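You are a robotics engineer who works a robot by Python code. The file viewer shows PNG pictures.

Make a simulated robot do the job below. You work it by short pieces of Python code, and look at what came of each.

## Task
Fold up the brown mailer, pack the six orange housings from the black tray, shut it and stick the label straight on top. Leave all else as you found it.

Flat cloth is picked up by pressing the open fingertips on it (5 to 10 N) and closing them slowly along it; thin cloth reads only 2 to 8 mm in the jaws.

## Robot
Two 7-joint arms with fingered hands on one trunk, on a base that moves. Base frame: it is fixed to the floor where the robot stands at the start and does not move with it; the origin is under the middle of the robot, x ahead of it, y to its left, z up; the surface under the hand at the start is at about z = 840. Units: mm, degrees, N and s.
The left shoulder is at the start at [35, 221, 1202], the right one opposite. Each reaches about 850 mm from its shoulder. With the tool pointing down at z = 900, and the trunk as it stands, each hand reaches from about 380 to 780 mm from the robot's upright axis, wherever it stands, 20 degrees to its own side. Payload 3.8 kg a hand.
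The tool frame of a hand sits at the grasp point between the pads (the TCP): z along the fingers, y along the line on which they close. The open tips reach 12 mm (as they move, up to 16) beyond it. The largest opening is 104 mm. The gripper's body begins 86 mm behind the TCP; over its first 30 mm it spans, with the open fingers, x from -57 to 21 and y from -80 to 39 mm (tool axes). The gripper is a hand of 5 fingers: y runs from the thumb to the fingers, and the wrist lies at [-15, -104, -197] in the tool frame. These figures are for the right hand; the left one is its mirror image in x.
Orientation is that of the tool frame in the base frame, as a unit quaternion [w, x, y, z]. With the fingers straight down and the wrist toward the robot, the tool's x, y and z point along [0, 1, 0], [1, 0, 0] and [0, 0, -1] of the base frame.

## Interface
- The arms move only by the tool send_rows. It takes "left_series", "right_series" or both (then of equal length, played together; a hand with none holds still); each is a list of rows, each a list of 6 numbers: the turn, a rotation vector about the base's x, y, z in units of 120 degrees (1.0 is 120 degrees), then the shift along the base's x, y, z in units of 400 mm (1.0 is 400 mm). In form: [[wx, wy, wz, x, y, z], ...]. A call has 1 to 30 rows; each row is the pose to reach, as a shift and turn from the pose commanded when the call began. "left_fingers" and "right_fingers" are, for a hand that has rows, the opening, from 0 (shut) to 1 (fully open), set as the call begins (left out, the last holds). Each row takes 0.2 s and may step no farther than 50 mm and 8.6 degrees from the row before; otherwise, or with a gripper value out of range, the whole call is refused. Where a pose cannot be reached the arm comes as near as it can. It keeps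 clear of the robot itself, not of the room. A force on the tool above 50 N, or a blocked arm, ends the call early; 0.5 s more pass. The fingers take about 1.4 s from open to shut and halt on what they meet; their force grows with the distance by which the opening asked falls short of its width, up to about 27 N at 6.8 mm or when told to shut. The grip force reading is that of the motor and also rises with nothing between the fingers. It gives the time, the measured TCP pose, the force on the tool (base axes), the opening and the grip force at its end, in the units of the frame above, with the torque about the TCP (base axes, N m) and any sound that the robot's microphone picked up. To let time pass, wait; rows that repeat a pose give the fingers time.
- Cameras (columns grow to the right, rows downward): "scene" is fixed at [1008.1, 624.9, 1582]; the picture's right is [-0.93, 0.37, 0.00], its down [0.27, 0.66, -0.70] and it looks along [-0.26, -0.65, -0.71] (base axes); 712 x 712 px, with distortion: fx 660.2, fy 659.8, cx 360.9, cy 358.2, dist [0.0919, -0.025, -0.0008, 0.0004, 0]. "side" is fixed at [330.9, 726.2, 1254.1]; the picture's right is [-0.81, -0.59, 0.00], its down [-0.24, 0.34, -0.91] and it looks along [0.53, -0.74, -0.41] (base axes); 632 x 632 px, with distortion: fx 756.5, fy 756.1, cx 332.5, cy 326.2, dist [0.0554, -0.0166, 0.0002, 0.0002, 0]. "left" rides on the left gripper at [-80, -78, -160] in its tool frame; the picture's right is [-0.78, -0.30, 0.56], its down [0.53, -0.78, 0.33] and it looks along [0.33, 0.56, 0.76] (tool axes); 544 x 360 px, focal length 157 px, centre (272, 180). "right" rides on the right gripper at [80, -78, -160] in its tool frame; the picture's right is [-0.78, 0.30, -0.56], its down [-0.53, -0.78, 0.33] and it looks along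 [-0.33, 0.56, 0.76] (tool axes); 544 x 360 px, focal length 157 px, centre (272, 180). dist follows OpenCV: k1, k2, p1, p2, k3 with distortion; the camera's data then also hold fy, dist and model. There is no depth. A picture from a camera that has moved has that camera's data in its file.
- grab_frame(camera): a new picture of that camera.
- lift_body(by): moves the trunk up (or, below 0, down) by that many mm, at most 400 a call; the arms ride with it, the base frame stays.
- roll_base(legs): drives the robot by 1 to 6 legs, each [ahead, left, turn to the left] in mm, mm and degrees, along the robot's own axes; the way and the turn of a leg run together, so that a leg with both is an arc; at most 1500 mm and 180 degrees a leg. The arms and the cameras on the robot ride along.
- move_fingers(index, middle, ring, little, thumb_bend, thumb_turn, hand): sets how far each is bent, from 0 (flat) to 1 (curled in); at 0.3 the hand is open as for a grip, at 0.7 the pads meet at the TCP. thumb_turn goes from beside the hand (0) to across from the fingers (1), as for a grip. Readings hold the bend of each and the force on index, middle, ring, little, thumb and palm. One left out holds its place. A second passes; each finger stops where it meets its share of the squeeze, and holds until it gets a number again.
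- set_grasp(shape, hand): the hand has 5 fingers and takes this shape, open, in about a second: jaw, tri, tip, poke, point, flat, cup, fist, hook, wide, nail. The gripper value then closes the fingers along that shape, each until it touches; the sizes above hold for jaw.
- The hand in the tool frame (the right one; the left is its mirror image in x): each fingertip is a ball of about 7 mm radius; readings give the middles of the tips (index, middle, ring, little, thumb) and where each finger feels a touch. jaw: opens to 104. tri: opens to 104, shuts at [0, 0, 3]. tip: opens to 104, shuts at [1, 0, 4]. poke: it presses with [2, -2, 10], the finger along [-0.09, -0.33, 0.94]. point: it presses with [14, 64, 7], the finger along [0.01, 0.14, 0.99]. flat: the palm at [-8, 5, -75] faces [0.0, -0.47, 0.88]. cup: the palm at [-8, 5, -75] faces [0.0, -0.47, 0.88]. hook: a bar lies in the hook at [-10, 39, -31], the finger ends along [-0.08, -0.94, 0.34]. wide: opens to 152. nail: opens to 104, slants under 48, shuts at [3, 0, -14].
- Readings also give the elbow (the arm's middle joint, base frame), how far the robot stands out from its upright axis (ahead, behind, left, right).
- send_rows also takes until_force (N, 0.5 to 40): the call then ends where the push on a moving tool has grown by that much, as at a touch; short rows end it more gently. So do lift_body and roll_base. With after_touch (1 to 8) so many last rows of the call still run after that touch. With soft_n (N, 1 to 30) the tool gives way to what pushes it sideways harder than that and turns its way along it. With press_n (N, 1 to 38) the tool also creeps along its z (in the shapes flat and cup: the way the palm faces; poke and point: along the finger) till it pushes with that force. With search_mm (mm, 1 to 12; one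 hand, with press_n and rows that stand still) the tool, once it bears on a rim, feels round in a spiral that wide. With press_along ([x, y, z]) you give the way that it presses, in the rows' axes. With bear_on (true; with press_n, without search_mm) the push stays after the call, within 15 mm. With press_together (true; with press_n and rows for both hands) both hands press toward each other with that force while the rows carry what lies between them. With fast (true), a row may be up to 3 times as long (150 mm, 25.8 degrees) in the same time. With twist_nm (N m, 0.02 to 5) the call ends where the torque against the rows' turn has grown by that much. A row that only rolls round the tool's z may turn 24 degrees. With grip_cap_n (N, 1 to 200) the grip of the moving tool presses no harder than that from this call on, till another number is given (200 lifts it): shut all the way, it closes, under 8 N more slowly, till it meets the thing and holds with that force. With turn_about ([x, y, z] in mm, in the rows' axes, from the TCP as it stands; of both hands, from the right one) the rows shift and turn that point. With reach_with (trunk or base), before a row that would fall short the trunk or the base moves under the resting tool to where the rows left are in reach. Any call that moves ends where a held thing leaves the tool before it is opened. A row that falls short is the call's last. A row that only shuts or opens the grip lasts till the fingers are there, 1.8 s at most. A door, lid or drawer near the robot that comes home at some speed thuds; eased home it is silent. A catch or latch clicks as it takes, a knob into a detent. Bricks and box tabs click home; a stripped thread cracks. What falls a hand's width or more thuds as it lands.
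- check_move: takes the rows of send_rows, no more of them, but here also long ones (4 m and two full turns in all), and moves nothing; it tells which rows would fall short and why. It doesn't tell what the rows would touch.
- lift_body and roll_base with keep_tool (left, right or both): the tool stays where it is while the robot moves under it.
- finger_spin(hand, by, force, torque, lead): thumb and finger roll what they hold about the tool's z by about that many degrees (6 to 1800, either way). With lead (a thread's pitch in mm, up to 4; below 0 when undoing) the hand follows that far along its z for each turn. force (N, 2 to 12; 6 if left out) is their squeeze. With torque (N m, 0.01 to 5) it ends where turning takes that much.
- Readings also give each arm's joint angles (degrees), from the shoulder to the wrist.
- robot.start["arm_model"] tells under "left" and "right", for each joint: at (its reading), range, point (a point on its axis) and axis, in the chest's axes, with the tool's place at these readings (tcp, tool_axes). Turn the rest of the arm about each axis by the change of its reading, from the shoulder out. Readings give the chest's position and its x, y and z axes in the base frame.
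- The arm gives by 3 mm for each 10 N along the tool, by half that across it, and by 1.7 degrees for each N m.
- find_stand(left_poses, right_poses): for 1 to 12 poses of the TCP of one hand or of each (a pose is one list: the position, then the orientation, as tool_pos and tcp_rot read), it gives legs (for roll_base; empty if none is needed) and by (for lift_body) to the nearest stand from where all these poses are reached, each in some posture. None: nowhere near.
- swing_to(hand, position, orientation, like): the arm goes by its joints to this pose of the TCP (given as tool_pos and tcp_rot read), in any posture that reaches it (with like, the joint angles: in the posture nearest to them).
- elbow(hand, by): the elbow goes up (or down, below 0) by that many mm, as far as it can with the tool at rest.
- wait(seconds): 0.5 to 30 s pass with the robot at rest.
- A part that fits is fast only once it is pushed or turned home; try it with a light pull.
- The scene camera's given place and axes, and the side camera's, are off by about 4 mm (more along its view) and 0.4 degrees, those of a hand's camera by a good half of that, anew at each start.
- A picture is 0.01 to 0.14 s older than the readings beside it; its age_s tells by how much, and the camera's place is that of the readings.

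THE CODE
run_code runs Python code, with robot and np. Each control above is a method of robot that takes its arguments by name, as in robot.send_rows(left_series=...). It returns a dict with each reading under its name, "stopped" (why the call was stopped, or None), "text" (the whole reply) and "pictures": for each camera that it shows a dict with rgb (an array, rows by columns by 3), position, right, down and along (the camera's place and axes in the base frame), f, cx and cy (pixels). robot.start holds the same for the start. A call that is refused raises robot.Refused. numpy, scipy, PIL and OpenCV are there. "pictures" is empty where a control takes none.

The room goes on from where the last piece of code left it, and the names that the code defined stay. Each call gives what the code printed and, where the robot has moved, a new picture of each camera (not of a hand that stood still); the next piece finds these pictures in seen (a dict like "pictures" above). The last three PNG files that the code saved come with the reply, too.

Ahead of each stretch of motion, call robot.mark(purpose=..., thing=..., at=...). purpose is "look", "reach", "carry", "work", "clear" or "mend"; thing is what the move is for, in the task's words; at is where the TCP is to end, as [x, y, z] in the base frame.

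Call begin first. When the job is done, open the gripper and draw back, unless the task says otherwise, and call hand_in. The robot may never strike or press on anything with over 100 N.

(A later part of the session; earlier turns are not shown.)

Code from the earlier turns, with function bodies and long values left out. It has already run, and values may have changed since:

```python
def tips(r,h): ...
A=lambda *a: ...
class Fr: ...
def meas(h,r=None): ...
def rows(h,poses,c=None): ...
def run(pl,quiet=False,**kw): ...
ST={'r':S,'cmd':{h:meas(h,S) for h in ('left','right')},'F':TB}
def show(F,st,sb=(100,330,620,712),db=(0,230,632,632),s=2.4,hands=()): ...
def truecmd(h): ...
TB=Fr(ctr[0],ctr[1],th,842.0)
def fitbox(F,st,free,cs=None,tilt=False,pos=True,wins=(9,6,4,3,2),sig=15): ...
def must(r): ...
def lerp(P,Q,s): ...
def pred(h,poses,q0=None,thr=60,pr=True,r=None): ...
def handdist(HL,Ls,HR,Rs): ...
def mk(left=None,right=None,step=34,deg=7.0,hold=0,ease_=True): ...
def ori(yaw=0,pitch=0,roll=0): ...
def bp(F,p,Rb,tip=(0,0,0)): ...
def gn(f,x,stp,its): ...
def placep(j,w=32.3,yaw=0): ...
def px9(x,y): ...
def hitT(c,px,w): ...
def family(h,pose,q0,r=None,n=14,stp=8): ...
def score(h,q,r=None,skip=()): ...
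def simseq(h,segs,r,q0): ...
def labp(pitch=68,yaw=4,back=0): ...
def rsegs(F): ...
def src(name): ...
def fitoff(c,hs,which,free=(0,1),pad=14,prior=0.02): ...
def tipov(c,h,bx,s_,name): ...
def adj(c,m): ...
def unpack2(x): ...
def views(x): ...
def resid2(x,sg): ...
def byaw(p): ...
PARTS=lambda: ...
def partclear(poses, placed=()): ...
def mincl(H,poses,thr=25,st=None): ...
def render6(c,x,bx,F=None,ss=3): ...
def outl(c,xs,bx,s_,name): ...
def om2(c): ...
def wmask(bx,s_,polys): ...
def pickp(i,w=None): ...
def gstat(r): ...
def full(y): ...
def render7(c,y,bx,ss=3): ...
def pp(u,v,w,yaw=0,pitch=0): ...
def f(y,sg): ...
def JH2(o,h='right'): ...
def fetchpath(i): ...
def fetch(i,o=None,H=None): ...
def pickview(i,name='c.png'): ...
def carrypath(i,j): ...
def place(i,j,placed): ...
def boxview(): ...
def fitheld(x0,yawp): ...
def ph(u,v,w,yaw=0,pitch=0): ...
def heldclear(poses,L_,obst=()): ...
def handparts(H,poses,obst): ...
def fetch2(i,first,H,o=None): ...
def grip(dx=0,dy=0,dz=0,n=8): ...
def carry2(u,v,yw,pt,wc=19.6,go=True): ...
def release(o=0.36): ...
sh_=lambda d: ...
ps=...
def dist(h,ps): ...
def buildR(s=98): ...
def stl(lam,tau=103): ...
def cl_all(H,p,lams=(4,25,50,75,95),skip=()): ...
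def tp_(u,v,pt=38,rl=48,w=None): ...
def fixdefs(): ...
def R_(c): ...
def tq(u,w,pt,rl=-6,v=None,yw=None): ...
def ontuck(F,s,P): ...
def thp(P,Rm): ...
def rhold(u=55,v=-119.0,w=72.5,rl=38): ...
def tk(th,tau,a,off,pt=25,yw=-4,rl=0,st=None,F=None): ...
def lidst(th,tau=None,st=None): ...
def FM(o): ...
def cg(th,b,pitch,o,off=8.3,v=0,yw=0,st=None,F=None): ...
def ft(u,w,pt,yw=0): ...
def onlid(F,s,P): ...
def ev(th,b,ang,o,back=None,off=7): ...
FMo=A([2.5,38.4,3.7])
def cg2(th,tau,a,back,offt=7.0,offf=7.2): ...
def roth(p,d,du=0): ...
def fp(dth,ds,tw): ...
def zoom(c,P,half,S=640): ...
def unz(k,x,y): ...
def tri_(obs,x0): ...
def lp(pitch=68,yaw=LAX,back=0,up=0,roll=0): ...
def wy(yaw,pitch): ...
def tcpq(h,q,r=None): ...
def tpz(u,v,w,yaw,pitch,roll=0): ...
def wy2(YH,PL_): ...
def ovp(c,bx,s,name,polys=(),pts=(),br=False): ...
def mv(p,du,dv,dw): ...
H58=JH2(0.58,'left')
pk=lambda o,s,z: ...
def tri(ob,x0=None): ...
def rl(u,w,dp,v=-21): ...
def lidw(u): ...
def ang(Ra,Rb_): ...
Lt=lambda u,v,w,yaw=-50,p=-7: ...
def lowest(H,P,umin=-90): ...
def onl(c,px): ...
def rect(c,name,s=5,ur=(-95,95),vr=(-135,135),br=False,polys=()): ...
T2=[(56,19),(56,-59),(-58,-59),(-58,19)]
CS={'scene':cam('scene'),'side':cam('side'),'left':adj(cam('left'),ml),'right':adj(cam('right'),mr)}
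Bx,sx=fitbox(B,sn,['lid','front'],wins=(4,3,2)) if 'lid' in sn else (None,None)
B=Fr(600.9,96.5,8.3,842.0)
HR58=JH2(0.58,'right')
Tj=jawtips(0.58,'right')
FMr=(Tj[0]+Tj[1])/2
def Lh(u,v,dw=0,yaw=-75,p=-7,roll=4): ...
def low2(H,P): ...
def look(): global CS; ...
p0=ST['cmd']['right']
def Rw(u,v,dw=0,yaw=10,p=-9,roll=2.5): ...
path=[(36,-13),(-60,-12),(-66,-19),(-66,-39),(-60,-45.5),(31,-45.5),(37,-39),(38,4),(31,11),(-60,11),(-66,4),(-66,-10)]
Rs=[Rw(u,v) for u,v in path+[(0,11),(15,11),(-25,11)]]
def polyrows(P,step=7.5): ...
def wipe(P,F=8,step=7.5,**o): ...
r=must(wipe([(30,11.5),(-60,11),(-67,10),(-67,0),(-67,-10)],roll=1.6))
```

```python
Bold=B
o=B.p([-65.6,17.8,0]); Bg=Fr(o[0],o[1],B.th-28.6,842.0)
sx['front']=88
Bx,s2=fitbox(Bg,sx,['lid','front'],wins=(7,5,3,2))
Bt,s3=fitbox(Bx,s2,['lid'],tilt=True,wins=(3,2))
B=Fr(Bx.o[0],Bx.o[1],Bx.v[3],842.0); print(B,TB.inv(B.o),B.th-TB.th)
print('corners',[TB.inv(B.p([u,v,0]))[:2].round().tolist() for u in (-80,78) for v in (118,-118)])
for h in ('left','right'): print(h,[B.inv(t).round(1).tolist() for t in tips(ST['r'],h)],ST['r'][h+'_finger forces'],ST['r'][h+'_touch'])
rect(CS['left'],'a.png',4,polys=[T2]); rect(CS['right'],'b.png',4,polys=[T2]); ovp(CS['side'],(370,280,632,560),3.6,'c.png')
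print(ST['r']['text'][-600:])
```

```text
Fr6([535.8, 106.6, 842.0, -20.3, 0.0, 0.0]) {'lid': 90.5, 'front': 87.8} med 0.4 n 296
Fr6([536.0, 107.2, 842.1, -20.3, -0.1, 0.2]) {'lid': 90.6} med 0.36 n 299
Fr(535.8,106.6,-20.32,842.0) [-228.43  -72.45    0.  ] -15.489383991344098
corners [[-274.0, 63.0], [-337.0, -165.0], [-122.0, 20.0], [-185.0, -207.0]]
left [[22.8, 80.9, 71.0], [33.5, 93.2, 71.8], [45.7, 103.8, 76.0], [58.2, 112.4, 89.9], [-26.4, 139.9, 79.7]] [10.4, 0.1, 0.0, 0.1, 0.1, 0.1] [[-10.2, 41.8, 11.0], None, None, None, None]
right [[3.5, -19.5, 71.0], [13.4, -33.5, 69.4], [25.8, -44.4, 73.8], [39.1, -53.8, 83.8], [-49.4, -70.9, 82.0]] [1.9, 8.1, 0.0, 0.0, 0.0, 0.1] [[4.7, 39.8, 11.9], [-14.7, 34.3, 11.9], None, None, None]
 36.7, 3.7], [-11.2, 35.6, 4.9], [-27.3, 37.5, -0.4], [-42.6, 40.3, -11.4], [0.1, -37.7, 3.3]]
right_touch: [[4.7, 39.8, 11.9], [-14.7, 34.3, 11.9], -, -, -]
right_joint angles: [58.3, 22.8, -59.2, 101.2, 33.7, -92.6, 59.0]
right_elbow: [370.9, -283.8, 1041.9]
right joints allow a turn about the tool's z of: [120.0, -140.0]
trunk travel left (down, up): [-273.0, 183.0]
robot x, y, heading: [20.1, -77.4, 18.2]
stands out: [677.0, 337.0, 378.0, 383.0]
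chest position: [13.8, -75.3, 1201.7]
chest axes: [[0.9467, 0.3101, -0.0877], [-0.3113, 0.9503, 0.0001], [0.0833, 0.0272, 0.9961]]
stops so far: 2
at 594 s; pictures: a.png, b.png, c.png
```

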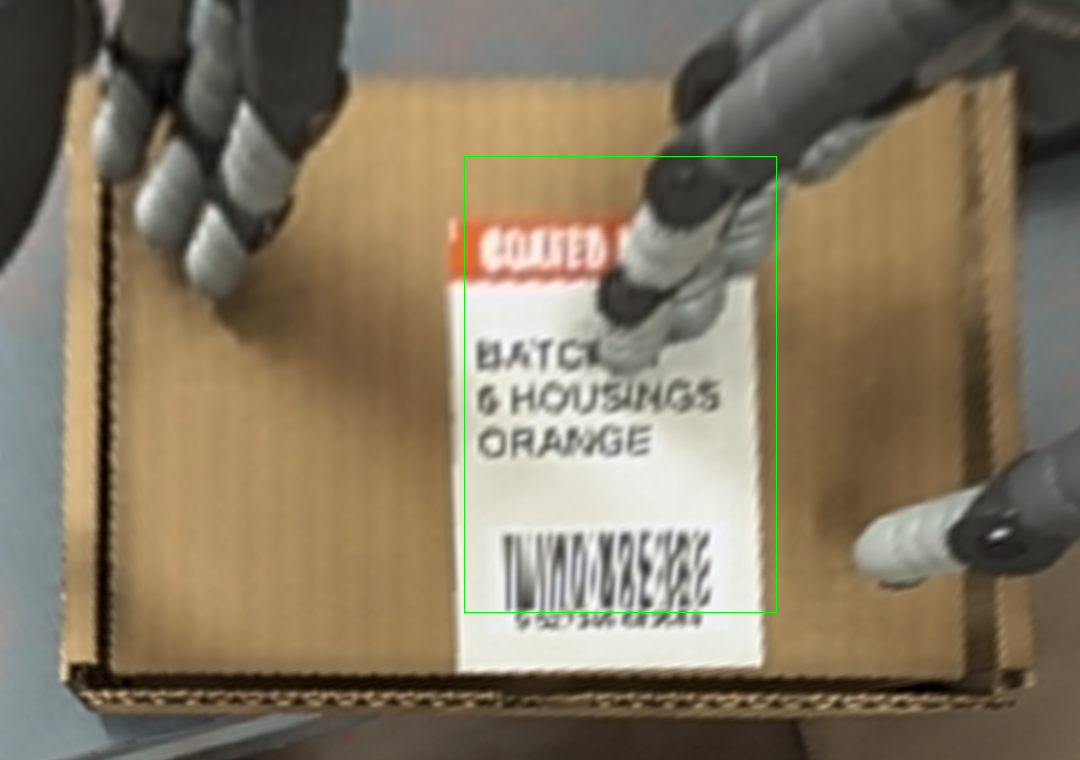

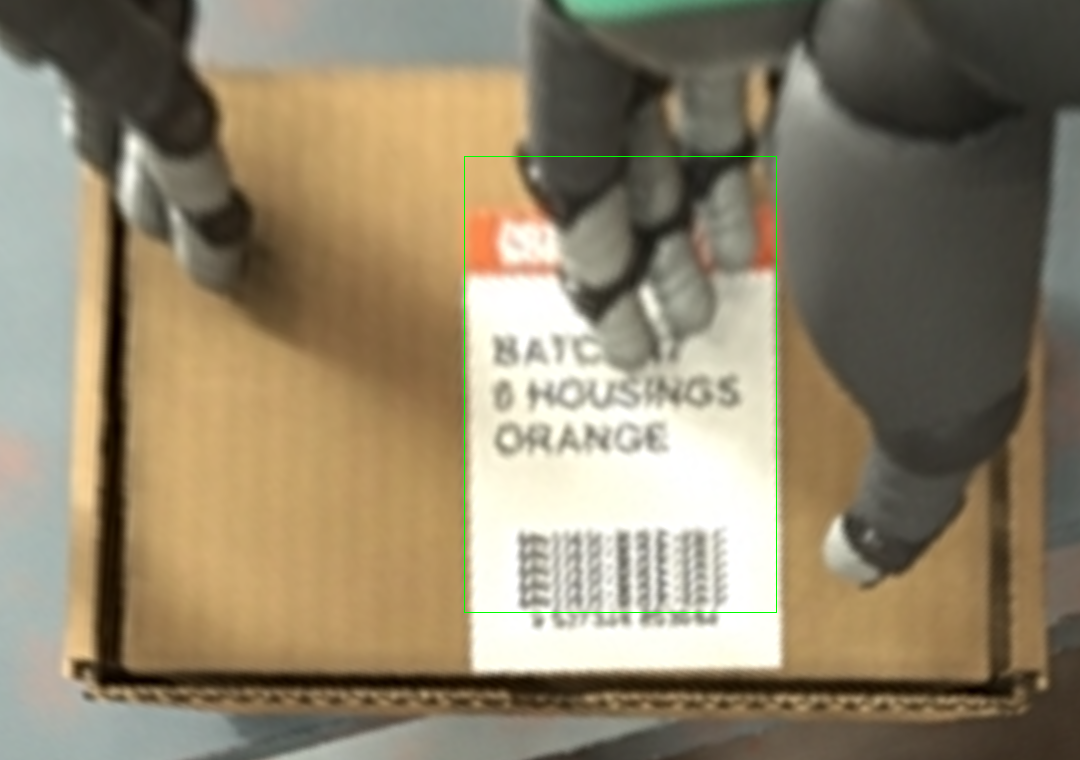

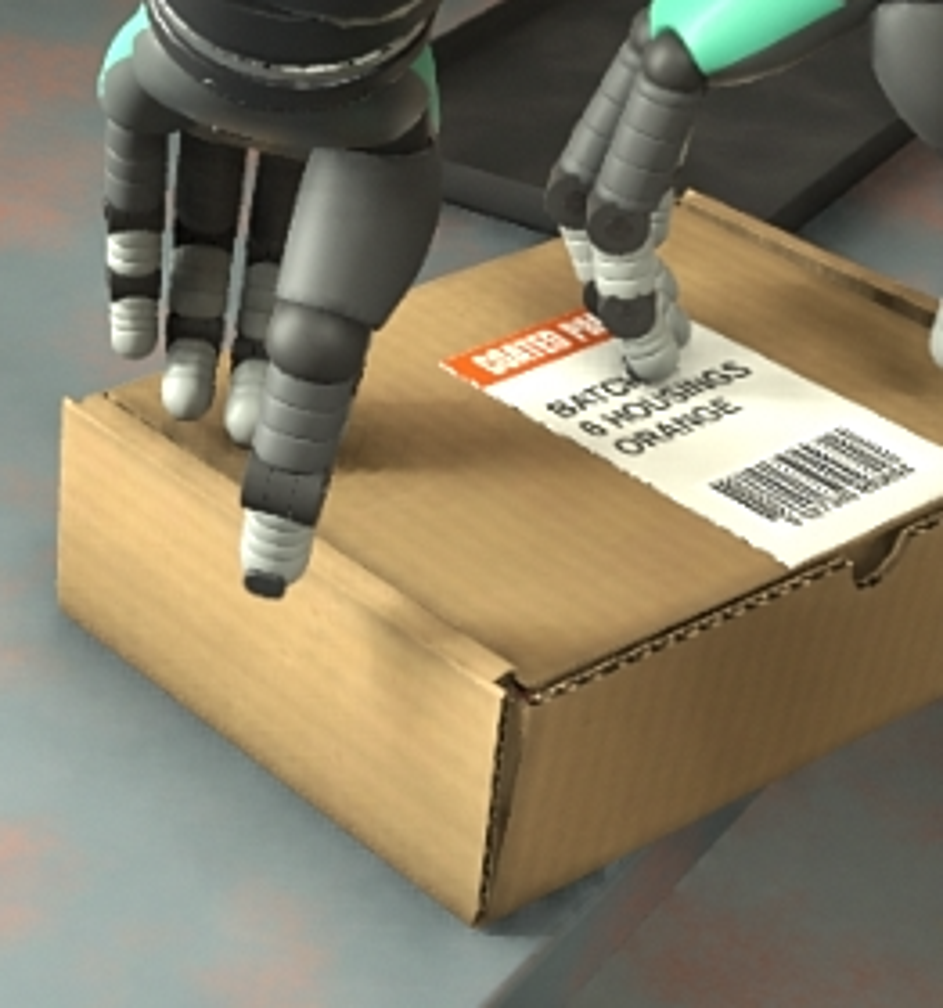

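```python
for h in ('left','right'): truecmd(h)
THr=Tj[4]
def Rt(u,v,w,yaw,p,roll=0): return bp(B,[u,v,w],ori(yaw,p,roll),THr)
def shiftT(P,du,dv=0,dw=0): return (P[0]+TB.R@np.array([du,dv,dw],float),P[1])
cl=ST['cmd']['left']; cr=ST['cmd']['right']
print('cmd L',B.inv(cl[0]+cl[1]@A(FMo)),'cmd R thumb',B.inv(cr[0]+cr[1]@THr))
W=[shiftT(cr,0,0,15),Rt(-84,-66,88,33,4),Rt(-99,-61,69,29,16),Rt(-97,-60,48,28,27)]
W+=[shiftT(W[-1],12),shiftT(W[-1],98)]
L1=shiftT(cl,0,0,17)
LL=[L1,shiftT(L1,6,6,4),shiftT(L1,12,11,4),shiftT(L1,18,16,4),shiftT(L1,20,17,4),shiftT(L1,24,20,2)]
pl=mk(left=LL,right=W,step=[10,22,18,14,7,10],deg=6)
print(len(pl['left']),handdist(H58,pl['left'],HR58,pl['right']))
pred('left',pl['left']); pred('right',pl['right']); print(dist('left',LL),dist('right',W))
def boxcl(H,P):
    names,Ps,rad=H; Wd=A([B.inv(P[0]+P[1]@x) for x in Ps]); d=np.linalg.norm(np.maximum(np.maximum(A([-82,-119,0])-Wd,Wd-A([78,119,65])),0),axis=1)-rad; i=d.argmin(); return (str(names[i]),int(d[i]))
print([boxcl(HR58,p) for p in pl['right'][:16]])
print([B.inv(W[3][0]+W[3][1]@t).round().tolist() for t in Tj])
for c_ in (75,130):
    x=TB.inv(B.o)[:2].copy(); th=np.radians(-15.5)
    for i in range(90):
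        rr=A([[np.cos(th),-np.sin(th)],[np.sin(th),np.cos(th)]])@A([-81,-60]); om=(-rr[1])/(c_**2+rr@rr); x+=A([1+om*rr[1],-om*rr[0]]); th+=om
    print(c_,x.round(),np.degrees(th).round(1))
print(robot.check_move(left_series=rows('left',pl['left']),right_series=rows('right',pl['right']))['text'][:200])
```

```text
cmd L [27.63 89.83 63.09] cmd R thumb [-48.63 -73.17  77.72]
21 [49, 49, 52, 61, 71, 82, 92, 103, 113, 113, 109, 103, 97, 91, 85, 80, 75, 71, 67, 65, 64]
  left q_end [90, 15, -91, 34, 116, -70, -73] margin [80, 38, 54, 32, 48, 45, 99] {'board3': 36}
  right q_end [59, 24, -79, 102, -7, -87, 85] margin [111, 43, 64, 30, 129, 14, 84] {}
[579, 587, 594, 601, 603, 608] [438, 400, 389, 391, 396, 434]
[('middleD', -4), ('middleD', 1), ('middleD', 8), ('middleD', 13), ('thumbD', 15), ('thumbD', 9), ('thumbD', 8), ('thumbD', 8), ('thumbD', 7), ('thumbD', 2), ('thumbD', -3), ('thumbD', -8), ('thumbM', -9), ('thumbM', -9), ('thumbM', -9), ('thumbM', -9)]
[[-40.0, -23.0, 81.0], [-32.0, -38.0, 81.0], [-25.0, -53.0, 85.0], [-25.0, -70.0, 99.0], [-97.0, -60.0, 48.0]]
75 [-151.  -49.] -0.1
130 [-144.  -60.] -7.4
every row is in reach
left fingertips at the last pose, as now bent (base frame): [[611.0, 195.0, 923.0], [626.0, 204.0, 925.0], [641.0, 209.0, 929.0], [656.0, 212.0, 943.0], [586.0, 268.0, 934.0]]
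ri
at 594 s; pictures: scene, side
```

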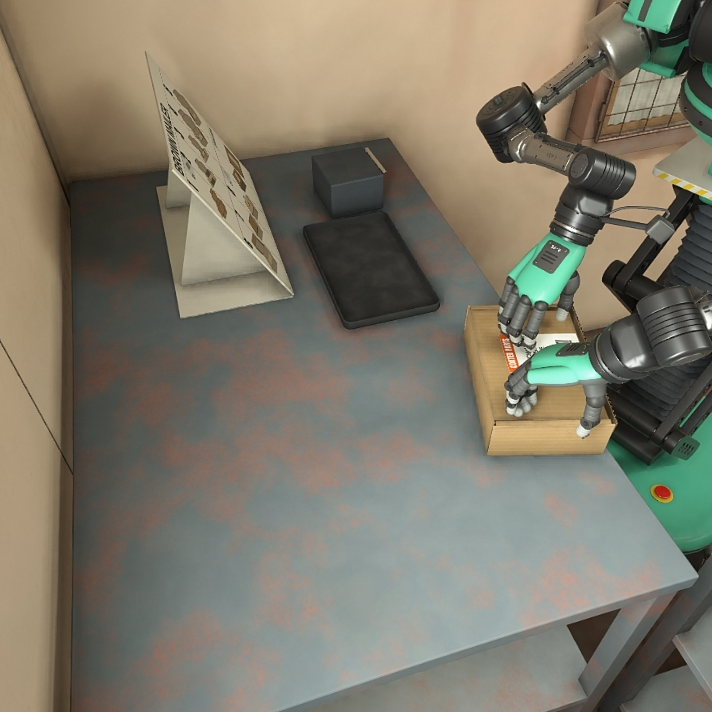

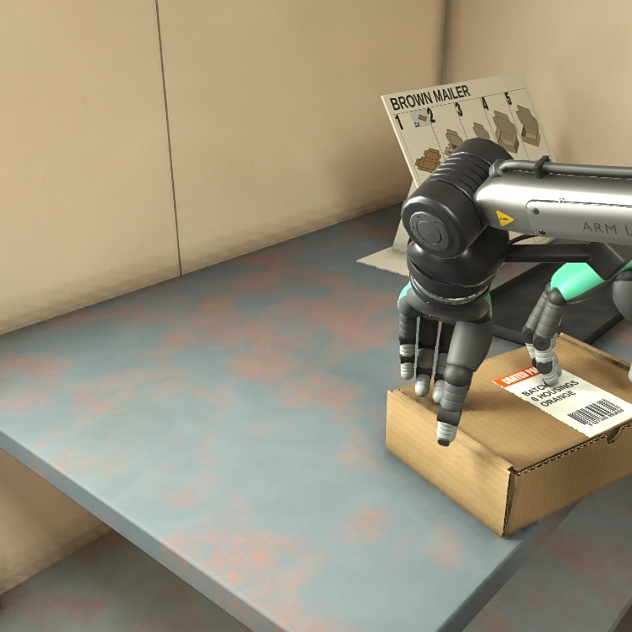

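```python
LL=[L1,shiftT(L1,4,7,4),shiftT(L1,8,13,4),shiftT(L1,12,19,4),shiftT(L1,13,20,4),shiftT(L1,15,23,3)]
pl=mk(left=LL,right=W,step=[9,22,18,14,6,9],deg=6)
robot.mark(purpose='mend',thing='brown mailer',at=W[-1][0].tolist())
r=run(pl,quiet=True); print(r['stopped'],r['clock'],r['right_force'],r['right_finger forces'],r['left_force'],r['left_finger forces'])
look()
o=TB.p([-147,-55,0]); Bg=Fr(o[0],o[1],TB.th-4,842.0)
show(Bg,s2)
```

```text
None 599.4 [0.2, 0.2, -0.9] [0.1, 0.0, 0.0, 0.0, 0.4, 0.0] [0.2, 0.1, 0.6] [0.0, 0.0, 0.0, 0.0, 0.1, 0.0]
Traceback (most recent call last):
  File "code356", line 8, in <module>
    show(Bg,s2)
    ~~~~^^^^^^^
  File "code23", line 14, in show
    overlay(a,sb,s,'a.png',hands,L); overlay(b,db,s*0.9,'b.png',hands,L); return a,b
    ~~~~~~~^^^^^^^^^^^^^^^^^^^^^^^^
  File "code10", line 169, in overlay
    im=zoom(c,box,s,None,lines=lines,grid=grid); d=ImageDraw.Draw(im,'RGBA')
TypeError: zoom() got an unexpected keyword argument 'lines'
at 599 s; pictures: scene, right, left, side
```

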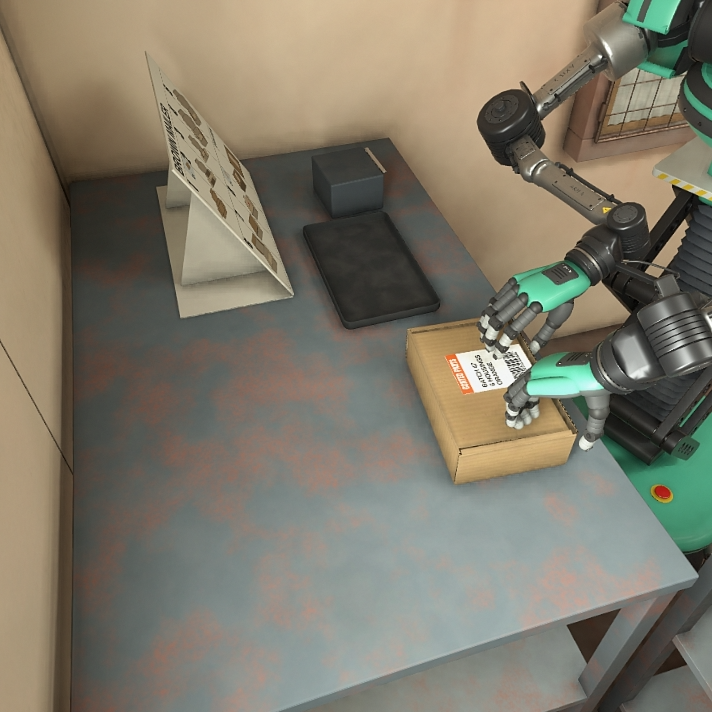

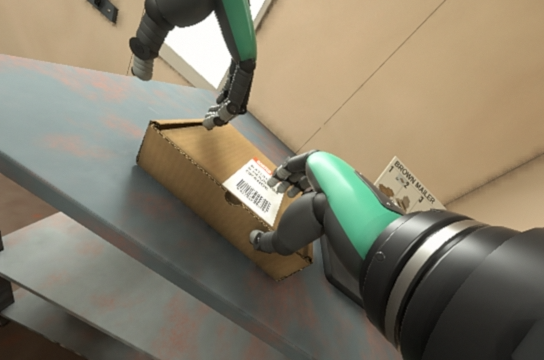

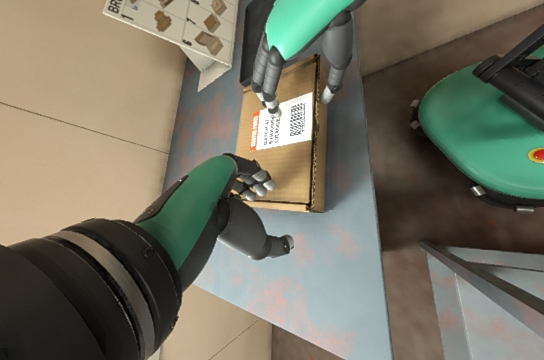

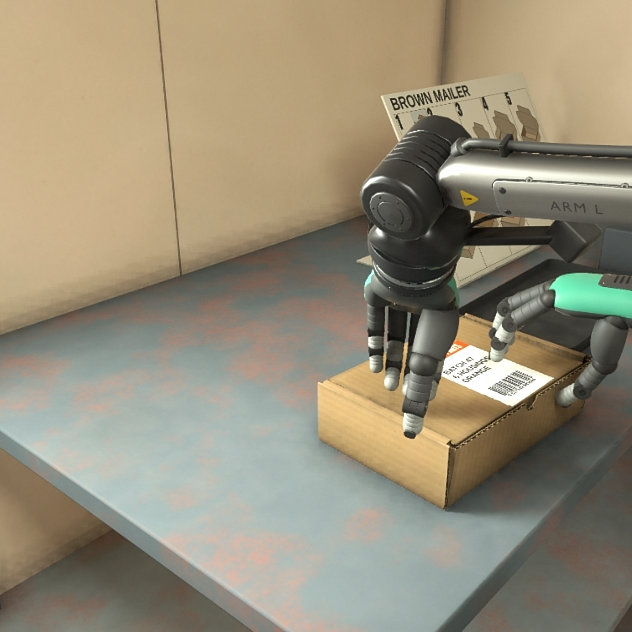

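```python
Bx,s2=fitbox(Bg,s2,['lid','front'],wins=(10,7,5,3,2))
B=Fr(Bx.o[0],Bx.o[1],Bx.v[3],842.0); print(B,TB.inv(B.o),B.th-TB.th)
print('corners',[TB.inv(B.p([u,v,0]))[:2].round().tolist() for u in (-80,78) for v in (118,-118)])
for h in ('left','right'): print(h,[B.inv(t).round(1).tolist() for t in tips(ST['r'],h)])
rect(CS['left'],'a.png',4,polys=[T2]); rect(CS['scene'],'b.png',4,polys=[T2]); rect(CS['side'],'c.png',4,polys=[T2])
```

```text
Fr6([617.9, 110.9, 842.0, -9.3, 0.0, 0.0]) {'lid': 90.7, 'front': 88.4} med 0.37 n 356
Fr(617.9,110.9,-9.27,842.0) [-147.05  -61.26    0.  ] -4.433610352874767
corners [[-218.0, 63.0], [-236.0, -173.0], [-60.0, 50.0], [-78.0, -185.0]]
left [[-29.4, 86.7, 82.8], [-15.6, 95.2, 83.9], [-1.5, 103.2, 88.1], [12.7, 109.0, 102.0], [-65.2, 152.3, 93.6]]
right [[-26.7, -25.5, 79.7], [-20.2, -42.3, 79.4], [-18.2, -57.7, 83.8], [-16.1, -73.0, 94.9], [-89.2, -50.9, 48.0]]
at 599 s; pictures: a.png, b.png, c.png
```

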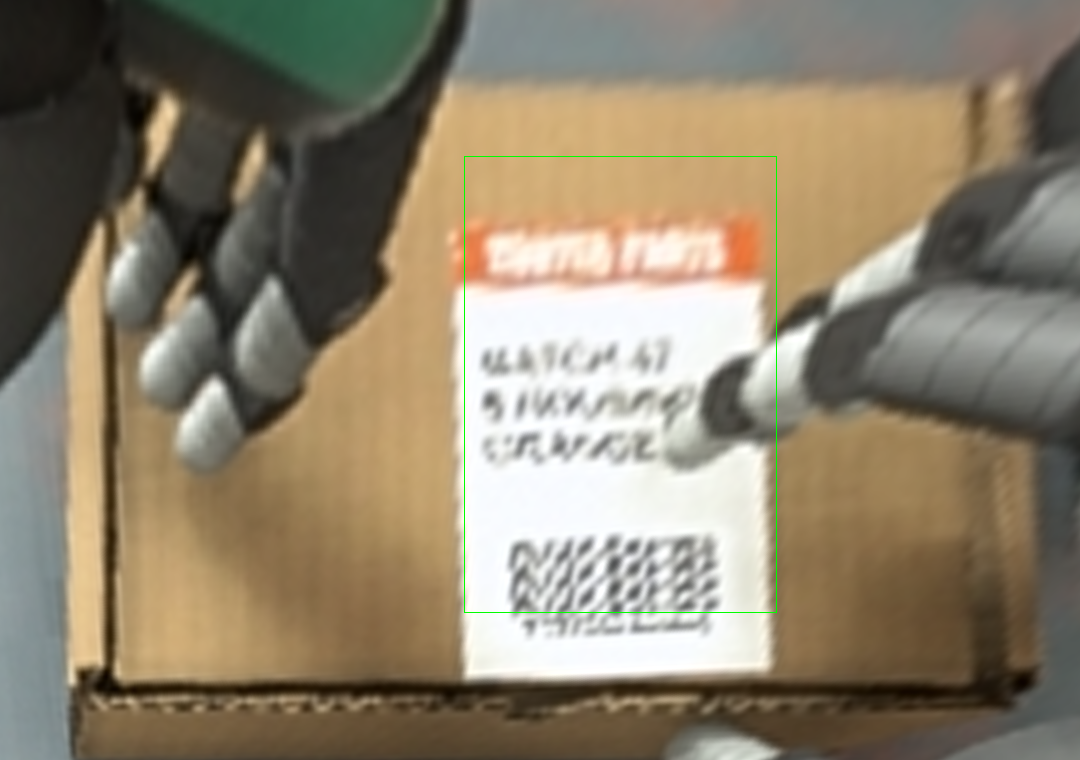

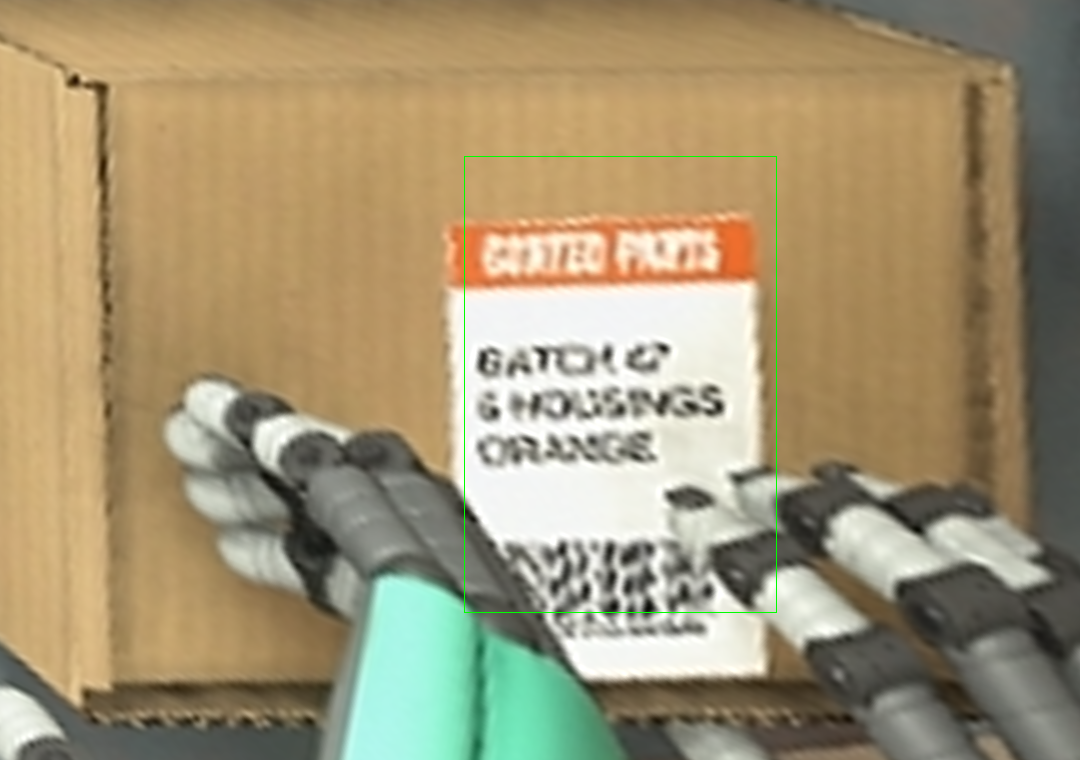

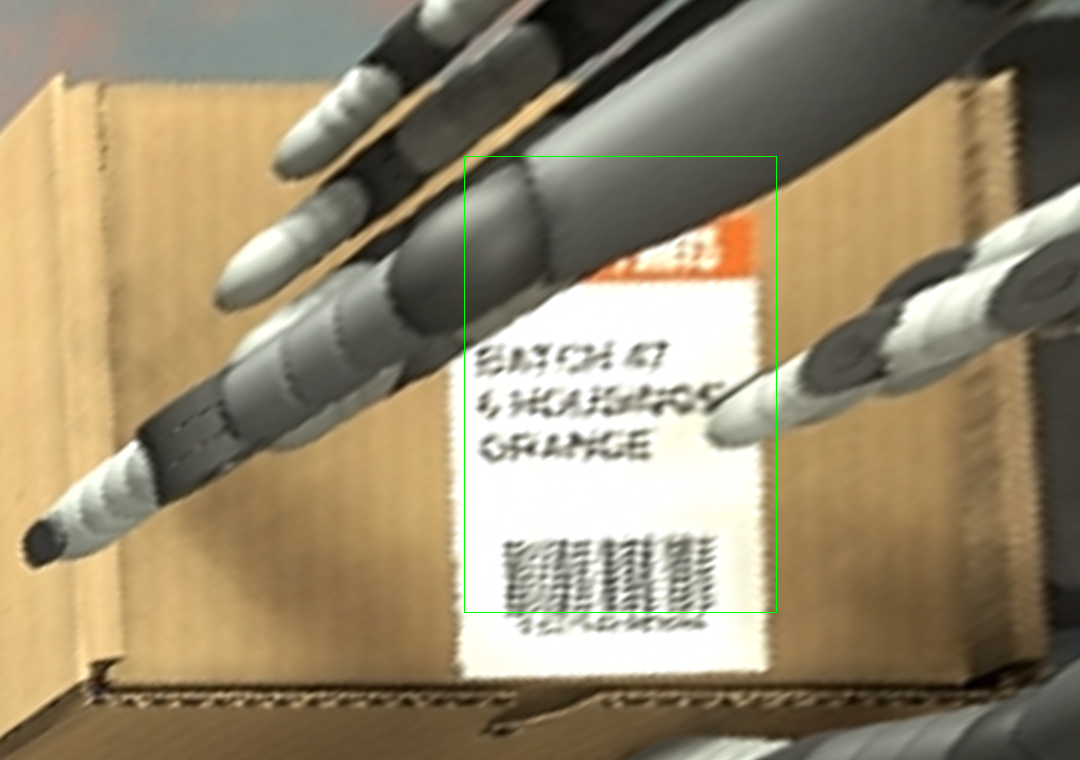

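```python
path=[(-66,-8),(-66,8),(-40,9),(-20,9.5),(0,10),(20,10.5),(36,11)]
for (lu,lv,ly) in ((-22,91,-57),(-22,92,-65),(-30,92,-70),(-10,92,-57)):
    for ry in (5,12,20):
        L=Lh(lu,lv,0,ly); Rs=[Rw(u,v,0,ry,-9,0) for u,v in path]
        print((lu,lv,ly),ry,dist('left',[L]),max(dist('right',Rs)),handdist(H58,[L]*len(Rs),HR58,Rs))
```

```text
(-22, 91, -57) 5 [604] 576 [-1, -17, -13, 0, 13, 12, 12]
(-22, 91, -57) 12 [604] 568 [12, -3, -4, 3, 15, 25, 25]
(-22, 91, -57) 20 [604] 561 [29, 14, 9, 13, 22, 35, 40]
(-22, 92, -65) 5 [620] 576 [18, 2, 2, 10, 22, 21, 19]
(-22, 92, -65) 12 [620] 568 [32, 17, 14, 18, 27, 35, 32]
(-22, 92, -65) 20 [620] 561 [39, 24, 18, 25, 31, 40, 48]
(-30, 92, -70) 5 [623] 576 [29, 6, 14, 22, 28, 25, 22]
(-30, 92, -70) 12 [623] 568 [39, 14, 24, 29, 36, 38, 35]
(-30, 92, -70) 20 [623] 561 [37, 21, 22, 27, 34, 42, 49]
(-10, 92, -57) 5 [615] 576 [1, -13, -16, -8, 5, 13, 13]
(-10, 92, -57) 12 [615] 568 [16, 2, -5, -1, 8, 22, 25]
(-10, 92, -57) 20 [615] 561 [34, 20, 11, 11, 17, 27, 38]
at 599 s; pictures: none, as the robot has not moved
```

```python
def Rw(u,v,dw=0,yaw=20,p=-9,roll=0.3): return bp(B,[u,v,lidw(u)+7.7+dw],ori(yaw,p,roll),FMr)
Rs=[Rt(-99,-48,56,17.5,23),Rw(-50,-12,14,19,6),Rw(-63,5,9,20,-6),Rw(-65,8,1.5)]
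Ls=[Lh(-26,91.5,12,-59,-7,3.5),Lh(-31,92,9,-63,-7,3),Lh(-34,92,5,-66,-7,2.5),Lh(-34,92,1,-66,-7,2.5)]
pl=mk(left=Ls,right=Rs,step=[10,20,16,7],deg=6)
hd=handdist(H58,pl['left'],HR58,pl['right']); hd2=handdist(H58,[Ls[-1]]*len(path),HR58,[Rw(u,v) for u,v in path]); print(hd,hd2,dist('left',Ls))
pred('left',pl['left']); pred('right',pl['right']); print([boxcl(HR58,p) for p in pl['right']])
assert min(hd+hd2)>10 and max(dist('left',Ls))<615
robot.mark(purpose='reach',thing='label',at=Rs[-1][0].tolist())
r=must(run(pl,quiet=True))
robot.mark(purpose='work',thing='label',at=Rw(37,11)[0].tolist())
r=must(run({'left':[ST['cmd']['left']]*2},quiet=True,press_n=11,press_along=[0,0,-1],bear_on=True)); print(r['left_force'],r['left_finger forces'])
p0=ST['cmd']['right']
ps=[p0]*3+[Rw(u,v,1.5) for u,v in polyrows([(-65,8),(37,11)],7.5)]
r=run({'right':ps},quiet=True,press_n=8,press_along=[0,0,-1])
print(r['stopped'],r['clock'],(A(r['right_force'])@B.R).round(1),r['right_finger forces'],'L',r['left_force'],r['left_finger forces'],[B.inv(t).round(1).tolist() for t in tips(r,'right')[:2]])
look()
rect(CS['left'],'a.png',4,polys=[T2]); rect(CS['right'],'b.png',4,polys=[T2]); rect(CS['scene'],'c.png',4,polys=[T2])
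```

```text
[65, 64, 57, 51, 44, 35, 26, 22, 21] [36, 21, 22, 28, 37, 45, 51] [605, 611, 617, 617]
  left q_end [88, 12, -89, 26, 117, -78, -85] margin [80, 35, 57, 24, 47, 37, 87] {'board3': 47}
  right q_end [65, 10, -63, 85, 31, -94, 65] margin [105, 33, 70, 41, 133, 21, 88] {}
[('thumbD', 2), ('thumbD', 9), ('middleD', 11), ('middleD', 11), ('middleD', 10), ('middleD', 8), ('middleD', 5), ('middleD', 0), ('middleD', -2)]
Traceback (most recent call last):
  File "code359", line 8, in <module>
    assert min(hd+hd2)>10 and max(dist('left',Ls))<615
           ^^^^^^^^^^^^^^^^^^^^^^^^^^^^^^^^^^^^^^^^^^^
AssertionError
at 599 s; pictures: none, as the robot has not moved
```

```python
Ls=[Lh(-28,91,12,-58.5,-7,3.8),Lh(-35,91,9,-62,-7,3.6),Lh(-40,91,5,-64,-7,3.5),Lh(-40,91,1,-64,-7,3.5)]
pl=mk(left=Ls,right=Rs,step=[10,20,16,7],deg=6)
hd=handdist(H58,pl['left'],HR58,pl['right']); hd2=handdist(H58,[Ls[-1]]*len(path),HR58,[Rw(u,v) for u,v in path]); print(hd,hd2,dist('left',Ls))
assert min(hd+hd2)>10 and max(dist('left',Ls))<612
robot.mark(purpose='reach',thing='label',at=Rs[-1][0].tolist())
r=must(run(pl,quiet=True))
robot.mark(purpose='work',thing='label',at=Rw(37,11)[0].tolist())
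r=must(run({'left':[ST['cmd']['left']]*2},quiet=True,press_n=11,press_along=[0,0,-1],bear_on=True)); print(r['left_force'],r['left_finger forces'])
p0=ST['cmd']['right']
ps=[p0]*3+[Rw(u,v,1.5) for u,v in polyrows([(-65,8),(37,11)],7.5)]
r=run({'right':ps},quiet=True,press_n=8,press_along=[0,0,-1])
print(r['stopped'],r['clock'],(A(r['right_force'])@B.R).round(1),r['right_finger forces'],'L',r['left_force'],r['left_finger forces'],[B.inv(t).round(1).tolist() for t in tips(r,'right')[:2]])
look()
rect(CS['left'],'a.png',4,polys=[T2]); rect(CS['right'],'b.png',4,polys=[T2]); rect(CS['scene'],'c.png',4,polys=[T2])
```

```text
[65, 63, 56, 49, 43, 33, 24, 20, 18] [34, 18, 23, 30, 39, 49, 47] [601, 603, 603, 603]
[-0.2, 1.2, 11.9] [11.0, 0.0, 0.0, 0.0, 0.0, 0.1]
None 606.4 [-2.7  0.3  7.2] [2.2, 5.5, 0.0, 0.0, 0.0, 0.0] L [3.2, 2.8, 11.4] [11.0, 0.1, 0.0, 0.0, 0.0, 0.1] [[32.1, 20.7, 70.2], [37.2, 4.8, 70.3]]
at 606 s; pictures: scene, right, left, side, a.png, b.png, c.png
```

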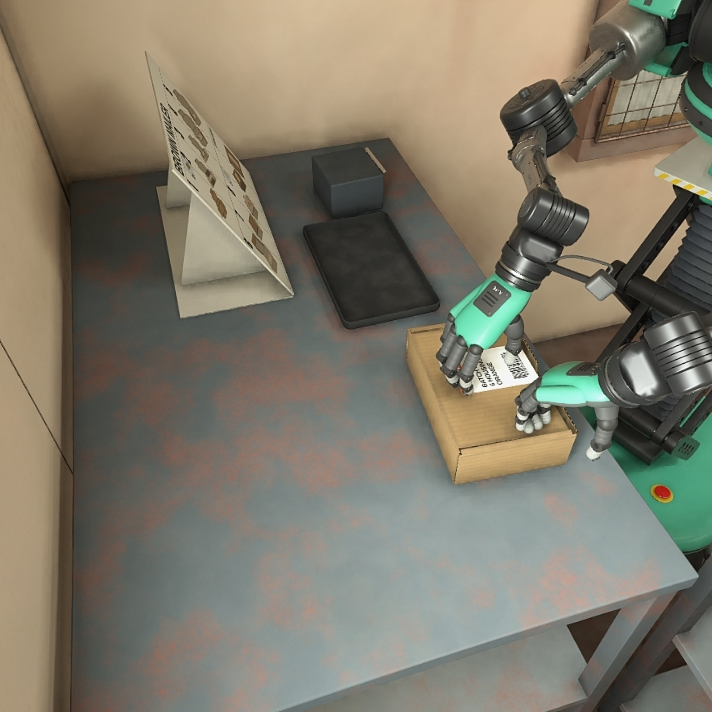

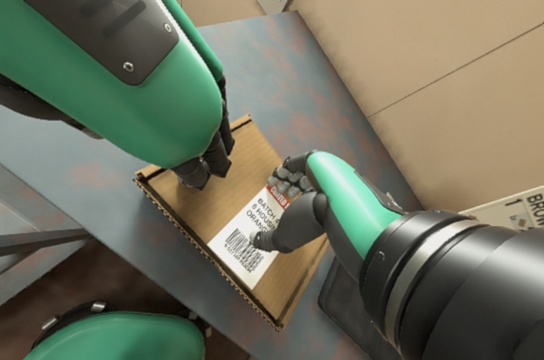

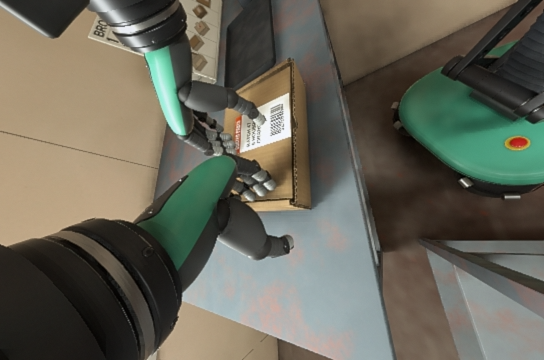

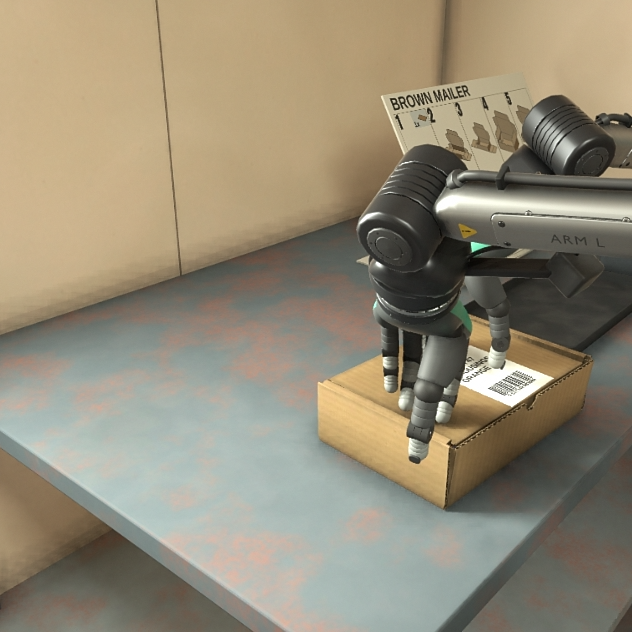

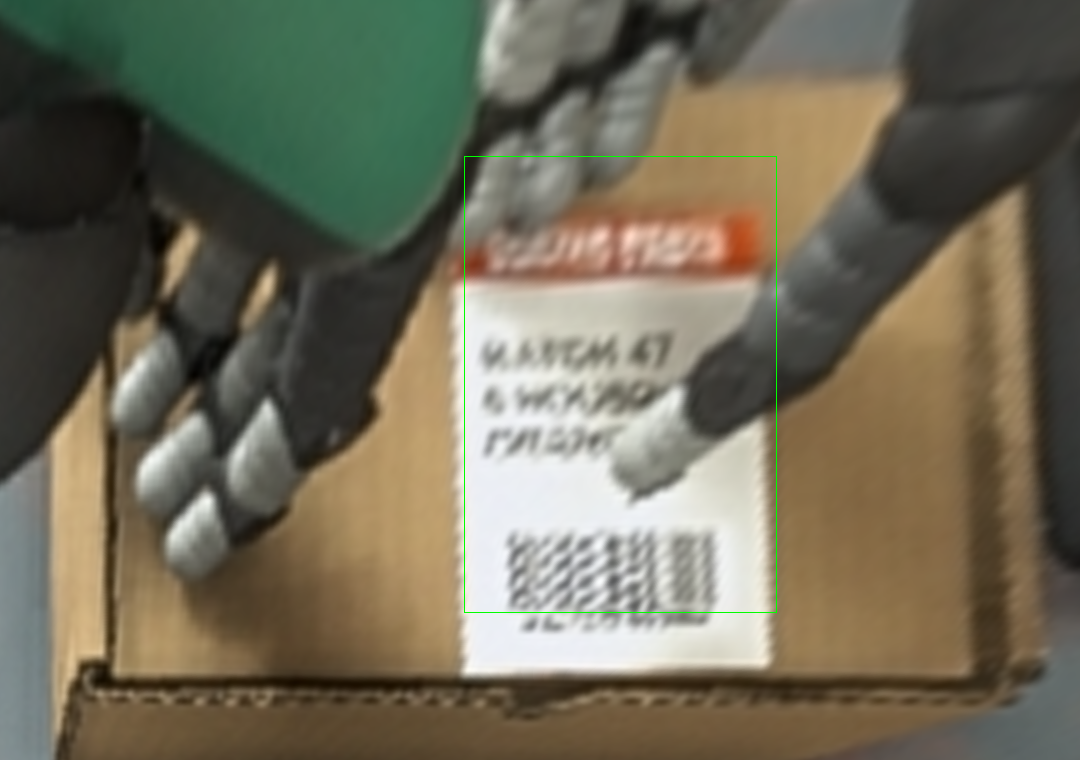

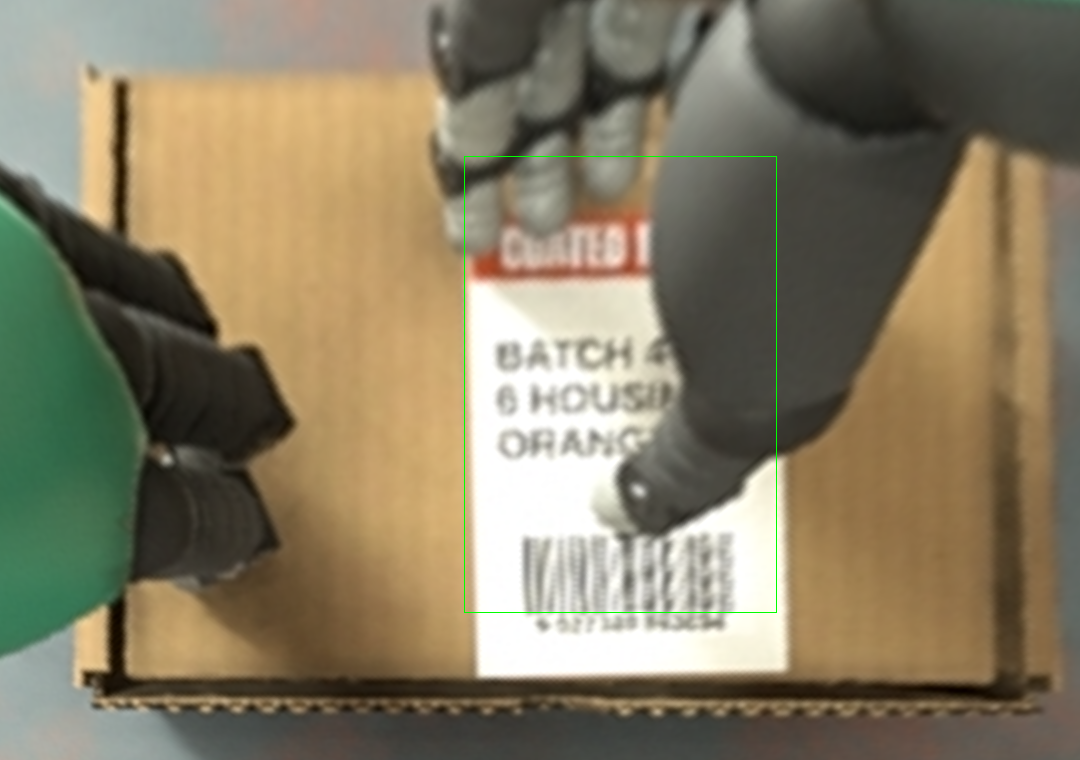

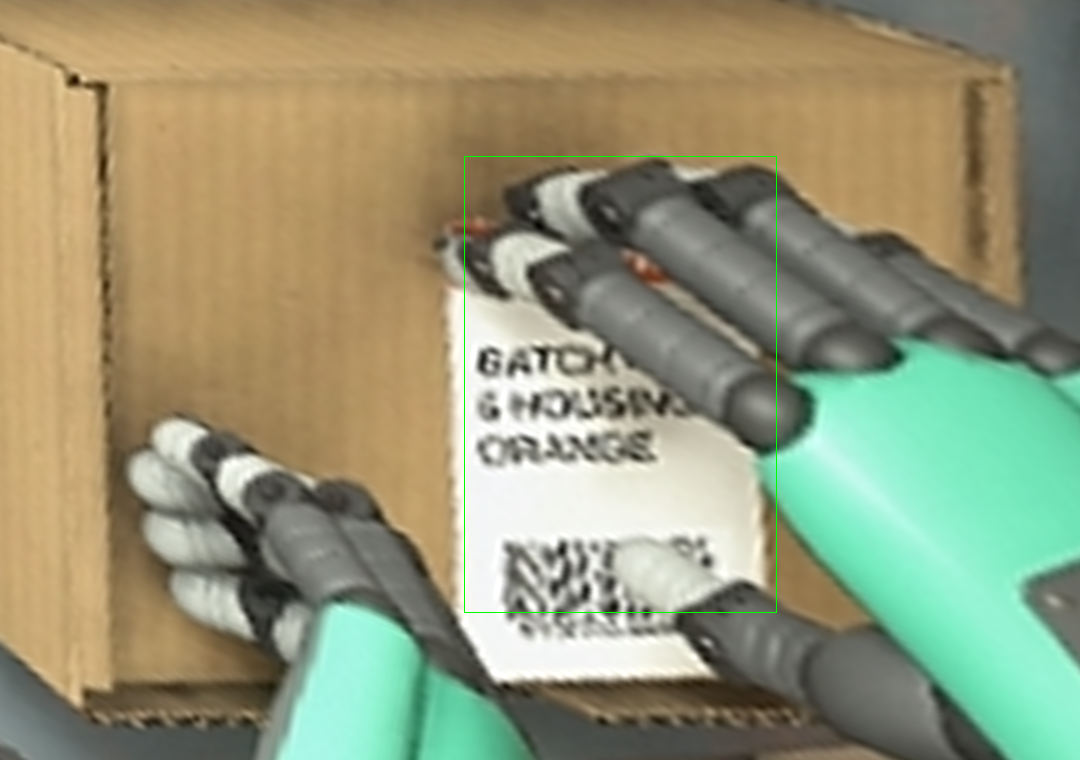

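```python
cr=truecmd('right'); cl=truecmd('left')
L1=shiftT(cl,0,0,24); R1=shiftT(cr,10,0,22)
def tpo(u,v,w,yaw,p=0,roll=0): return bp(TB,[u,v,w],ori(yaw,p,roll))
print(TB.inv(L1[0]),TB.inv(R1[0]))
for LT in (tpo(-250,95,215,-45,-5),tpo(-270,70,225,-35,0),tpo(-250,70,240,-35,0)):
    print(dist('left',[LT])); pred('left',[lerp(L1,LT,s) for s in np.linspace(.1,1,10)],thr=90)
for RT in (tpo(-260,-230,210,12,0),tpo(-270,-250,220,10,0)):
    print(dist('right',[RT])); pred('right',[lerp(R1,RT,s) for s in np.linspace(.1,1,10)],thr=90)
```

```text
[-196.82   66.21   93.31] [-134.35  -59.25   96.79]
[543]
  left q_end [101, 40, -89, 69, 113, -72, -41] margin [69, 45, 58, 42, 49, 42, 99] {'board3': 42}
[491]
  left q_end [103, 49, -90, 86, 109, -62, -24] margin [67, 47, 57, 45, 49, 43, 101] {'board3': 39}
[511]
  left q_end [104, 45, -89, 80, 110, -64, -25] margin [66, 46, 58, 44, 49, 43, 101] {'board3': 41}
[336]
  right q_end [63, 39, -47, 126, 40, -112, 68] margin [99, 34, 89, 18, 124, 3, 104] {}
[318]
  right q_end [63, 41, -45, 129, 42, -115, 69] margin [99, 34, 89, 15, 122, 0, 103] {}
at 606 s; pictures: scene, side
```

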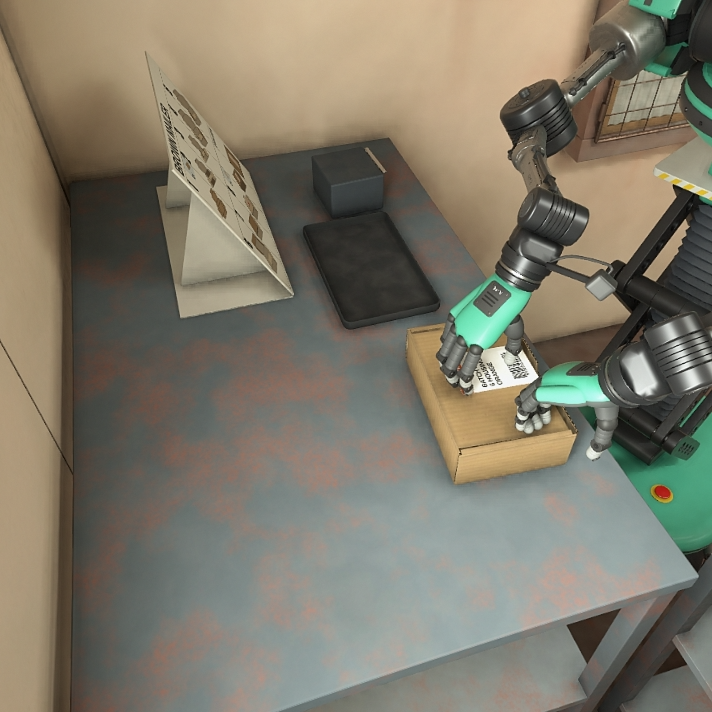

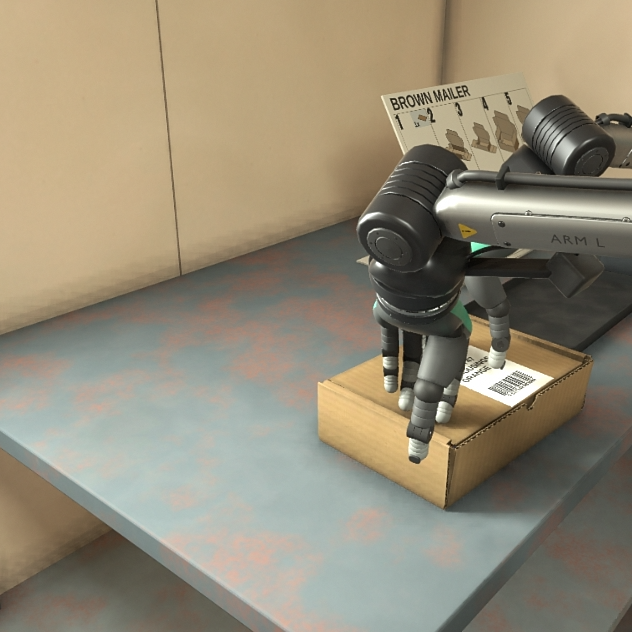

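```python
LT=tpo(-250,70,240,-35,0); RT=tpo(-215,-215,225,12,18)
fw=lambda P,d,dw=0:(P[0]+B.R@np.array([d,0.03*d,dw+0.034*d]),P[1])
R1=fw(cr,12,22); Rs=[fw(cr,4),fw(cr,7.5),fw(cr,10,6),fw(cr,11,15),R1]; Ls=[cl,cl,shiftT(cl,0,0,5),shiftT(cl,0,0,15),L1]
LM=lerp(L1,LT,0.4); LM=shiftT(LM,6,0,10); RM=shiftT(lerp(R1,RT,0.4),8,8,18)
pred('right',[lerp(R1,RM,s) for s in (.3,.6,1)]+[lerp(RM,RT,s) for s in (.3,.6,1)])
robot.mark(purpose='clear',thing='label',at=R1[0].tolist())
r=must(run({'left':Ls,'right':Rs},quiet=True))
pl=mk(left=[LM,LT],right=[RM,RT],step=30,deg=6)
hd=handdist(JH2(1.0,'left'),pl['left'],JH2(1.0,'right'),pl['right']); print(hd); assert min(hd)>10
robot.mark(purpose='clear',thing='brown mailer',at=RT[0].tolist())
r=must(run(pl,quiet=True,left_fingers=1.0,right_fingers=1.0))
print(r['clock'],r['left_force'],r['right_force'],r['left_finger_gap'],r['right_finger_gap'])
look()
Bx,s2=fitbox(B,s2,['lid','front','back'],wins=(5,3,2))
B=Fr(Bx.o[0],Bx.o[1],Bx.v[3],842.0); print(B,TB.inv(B.o),B.th-TB.th)
rect(CS['scene'],'a.png',4); ovp(CS['side'],(290,290,632,530),3.2,'b.png'); rect(CS['left'],'c.png',4)
```

```text
right q_end [64, 42, -54, 127, 23, -101, 68] margin [98, 34, 88, 17, 131, 14, 104] {}
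[53, 70, 83, 90, 104, 120, 137, 153, 161]
610.0 [-0.7, -0.5, -0.1] [0.0, -0.1, -0.2] 96.5 96.5
Fr6([617.7, 111.1, 842.0, -9.2, 0.0, 0.0]) {'lid': 90.3, 'front': 89.0, 'back': 91.7} med 0.46 n 455
Fr(617.7,111.1,-9.23,842.0) [-147.2   -61.06    0.  ] -4.394881343278388
at 610 s; pictures: scene, right, left, side, a.png, b.png, c.png
```

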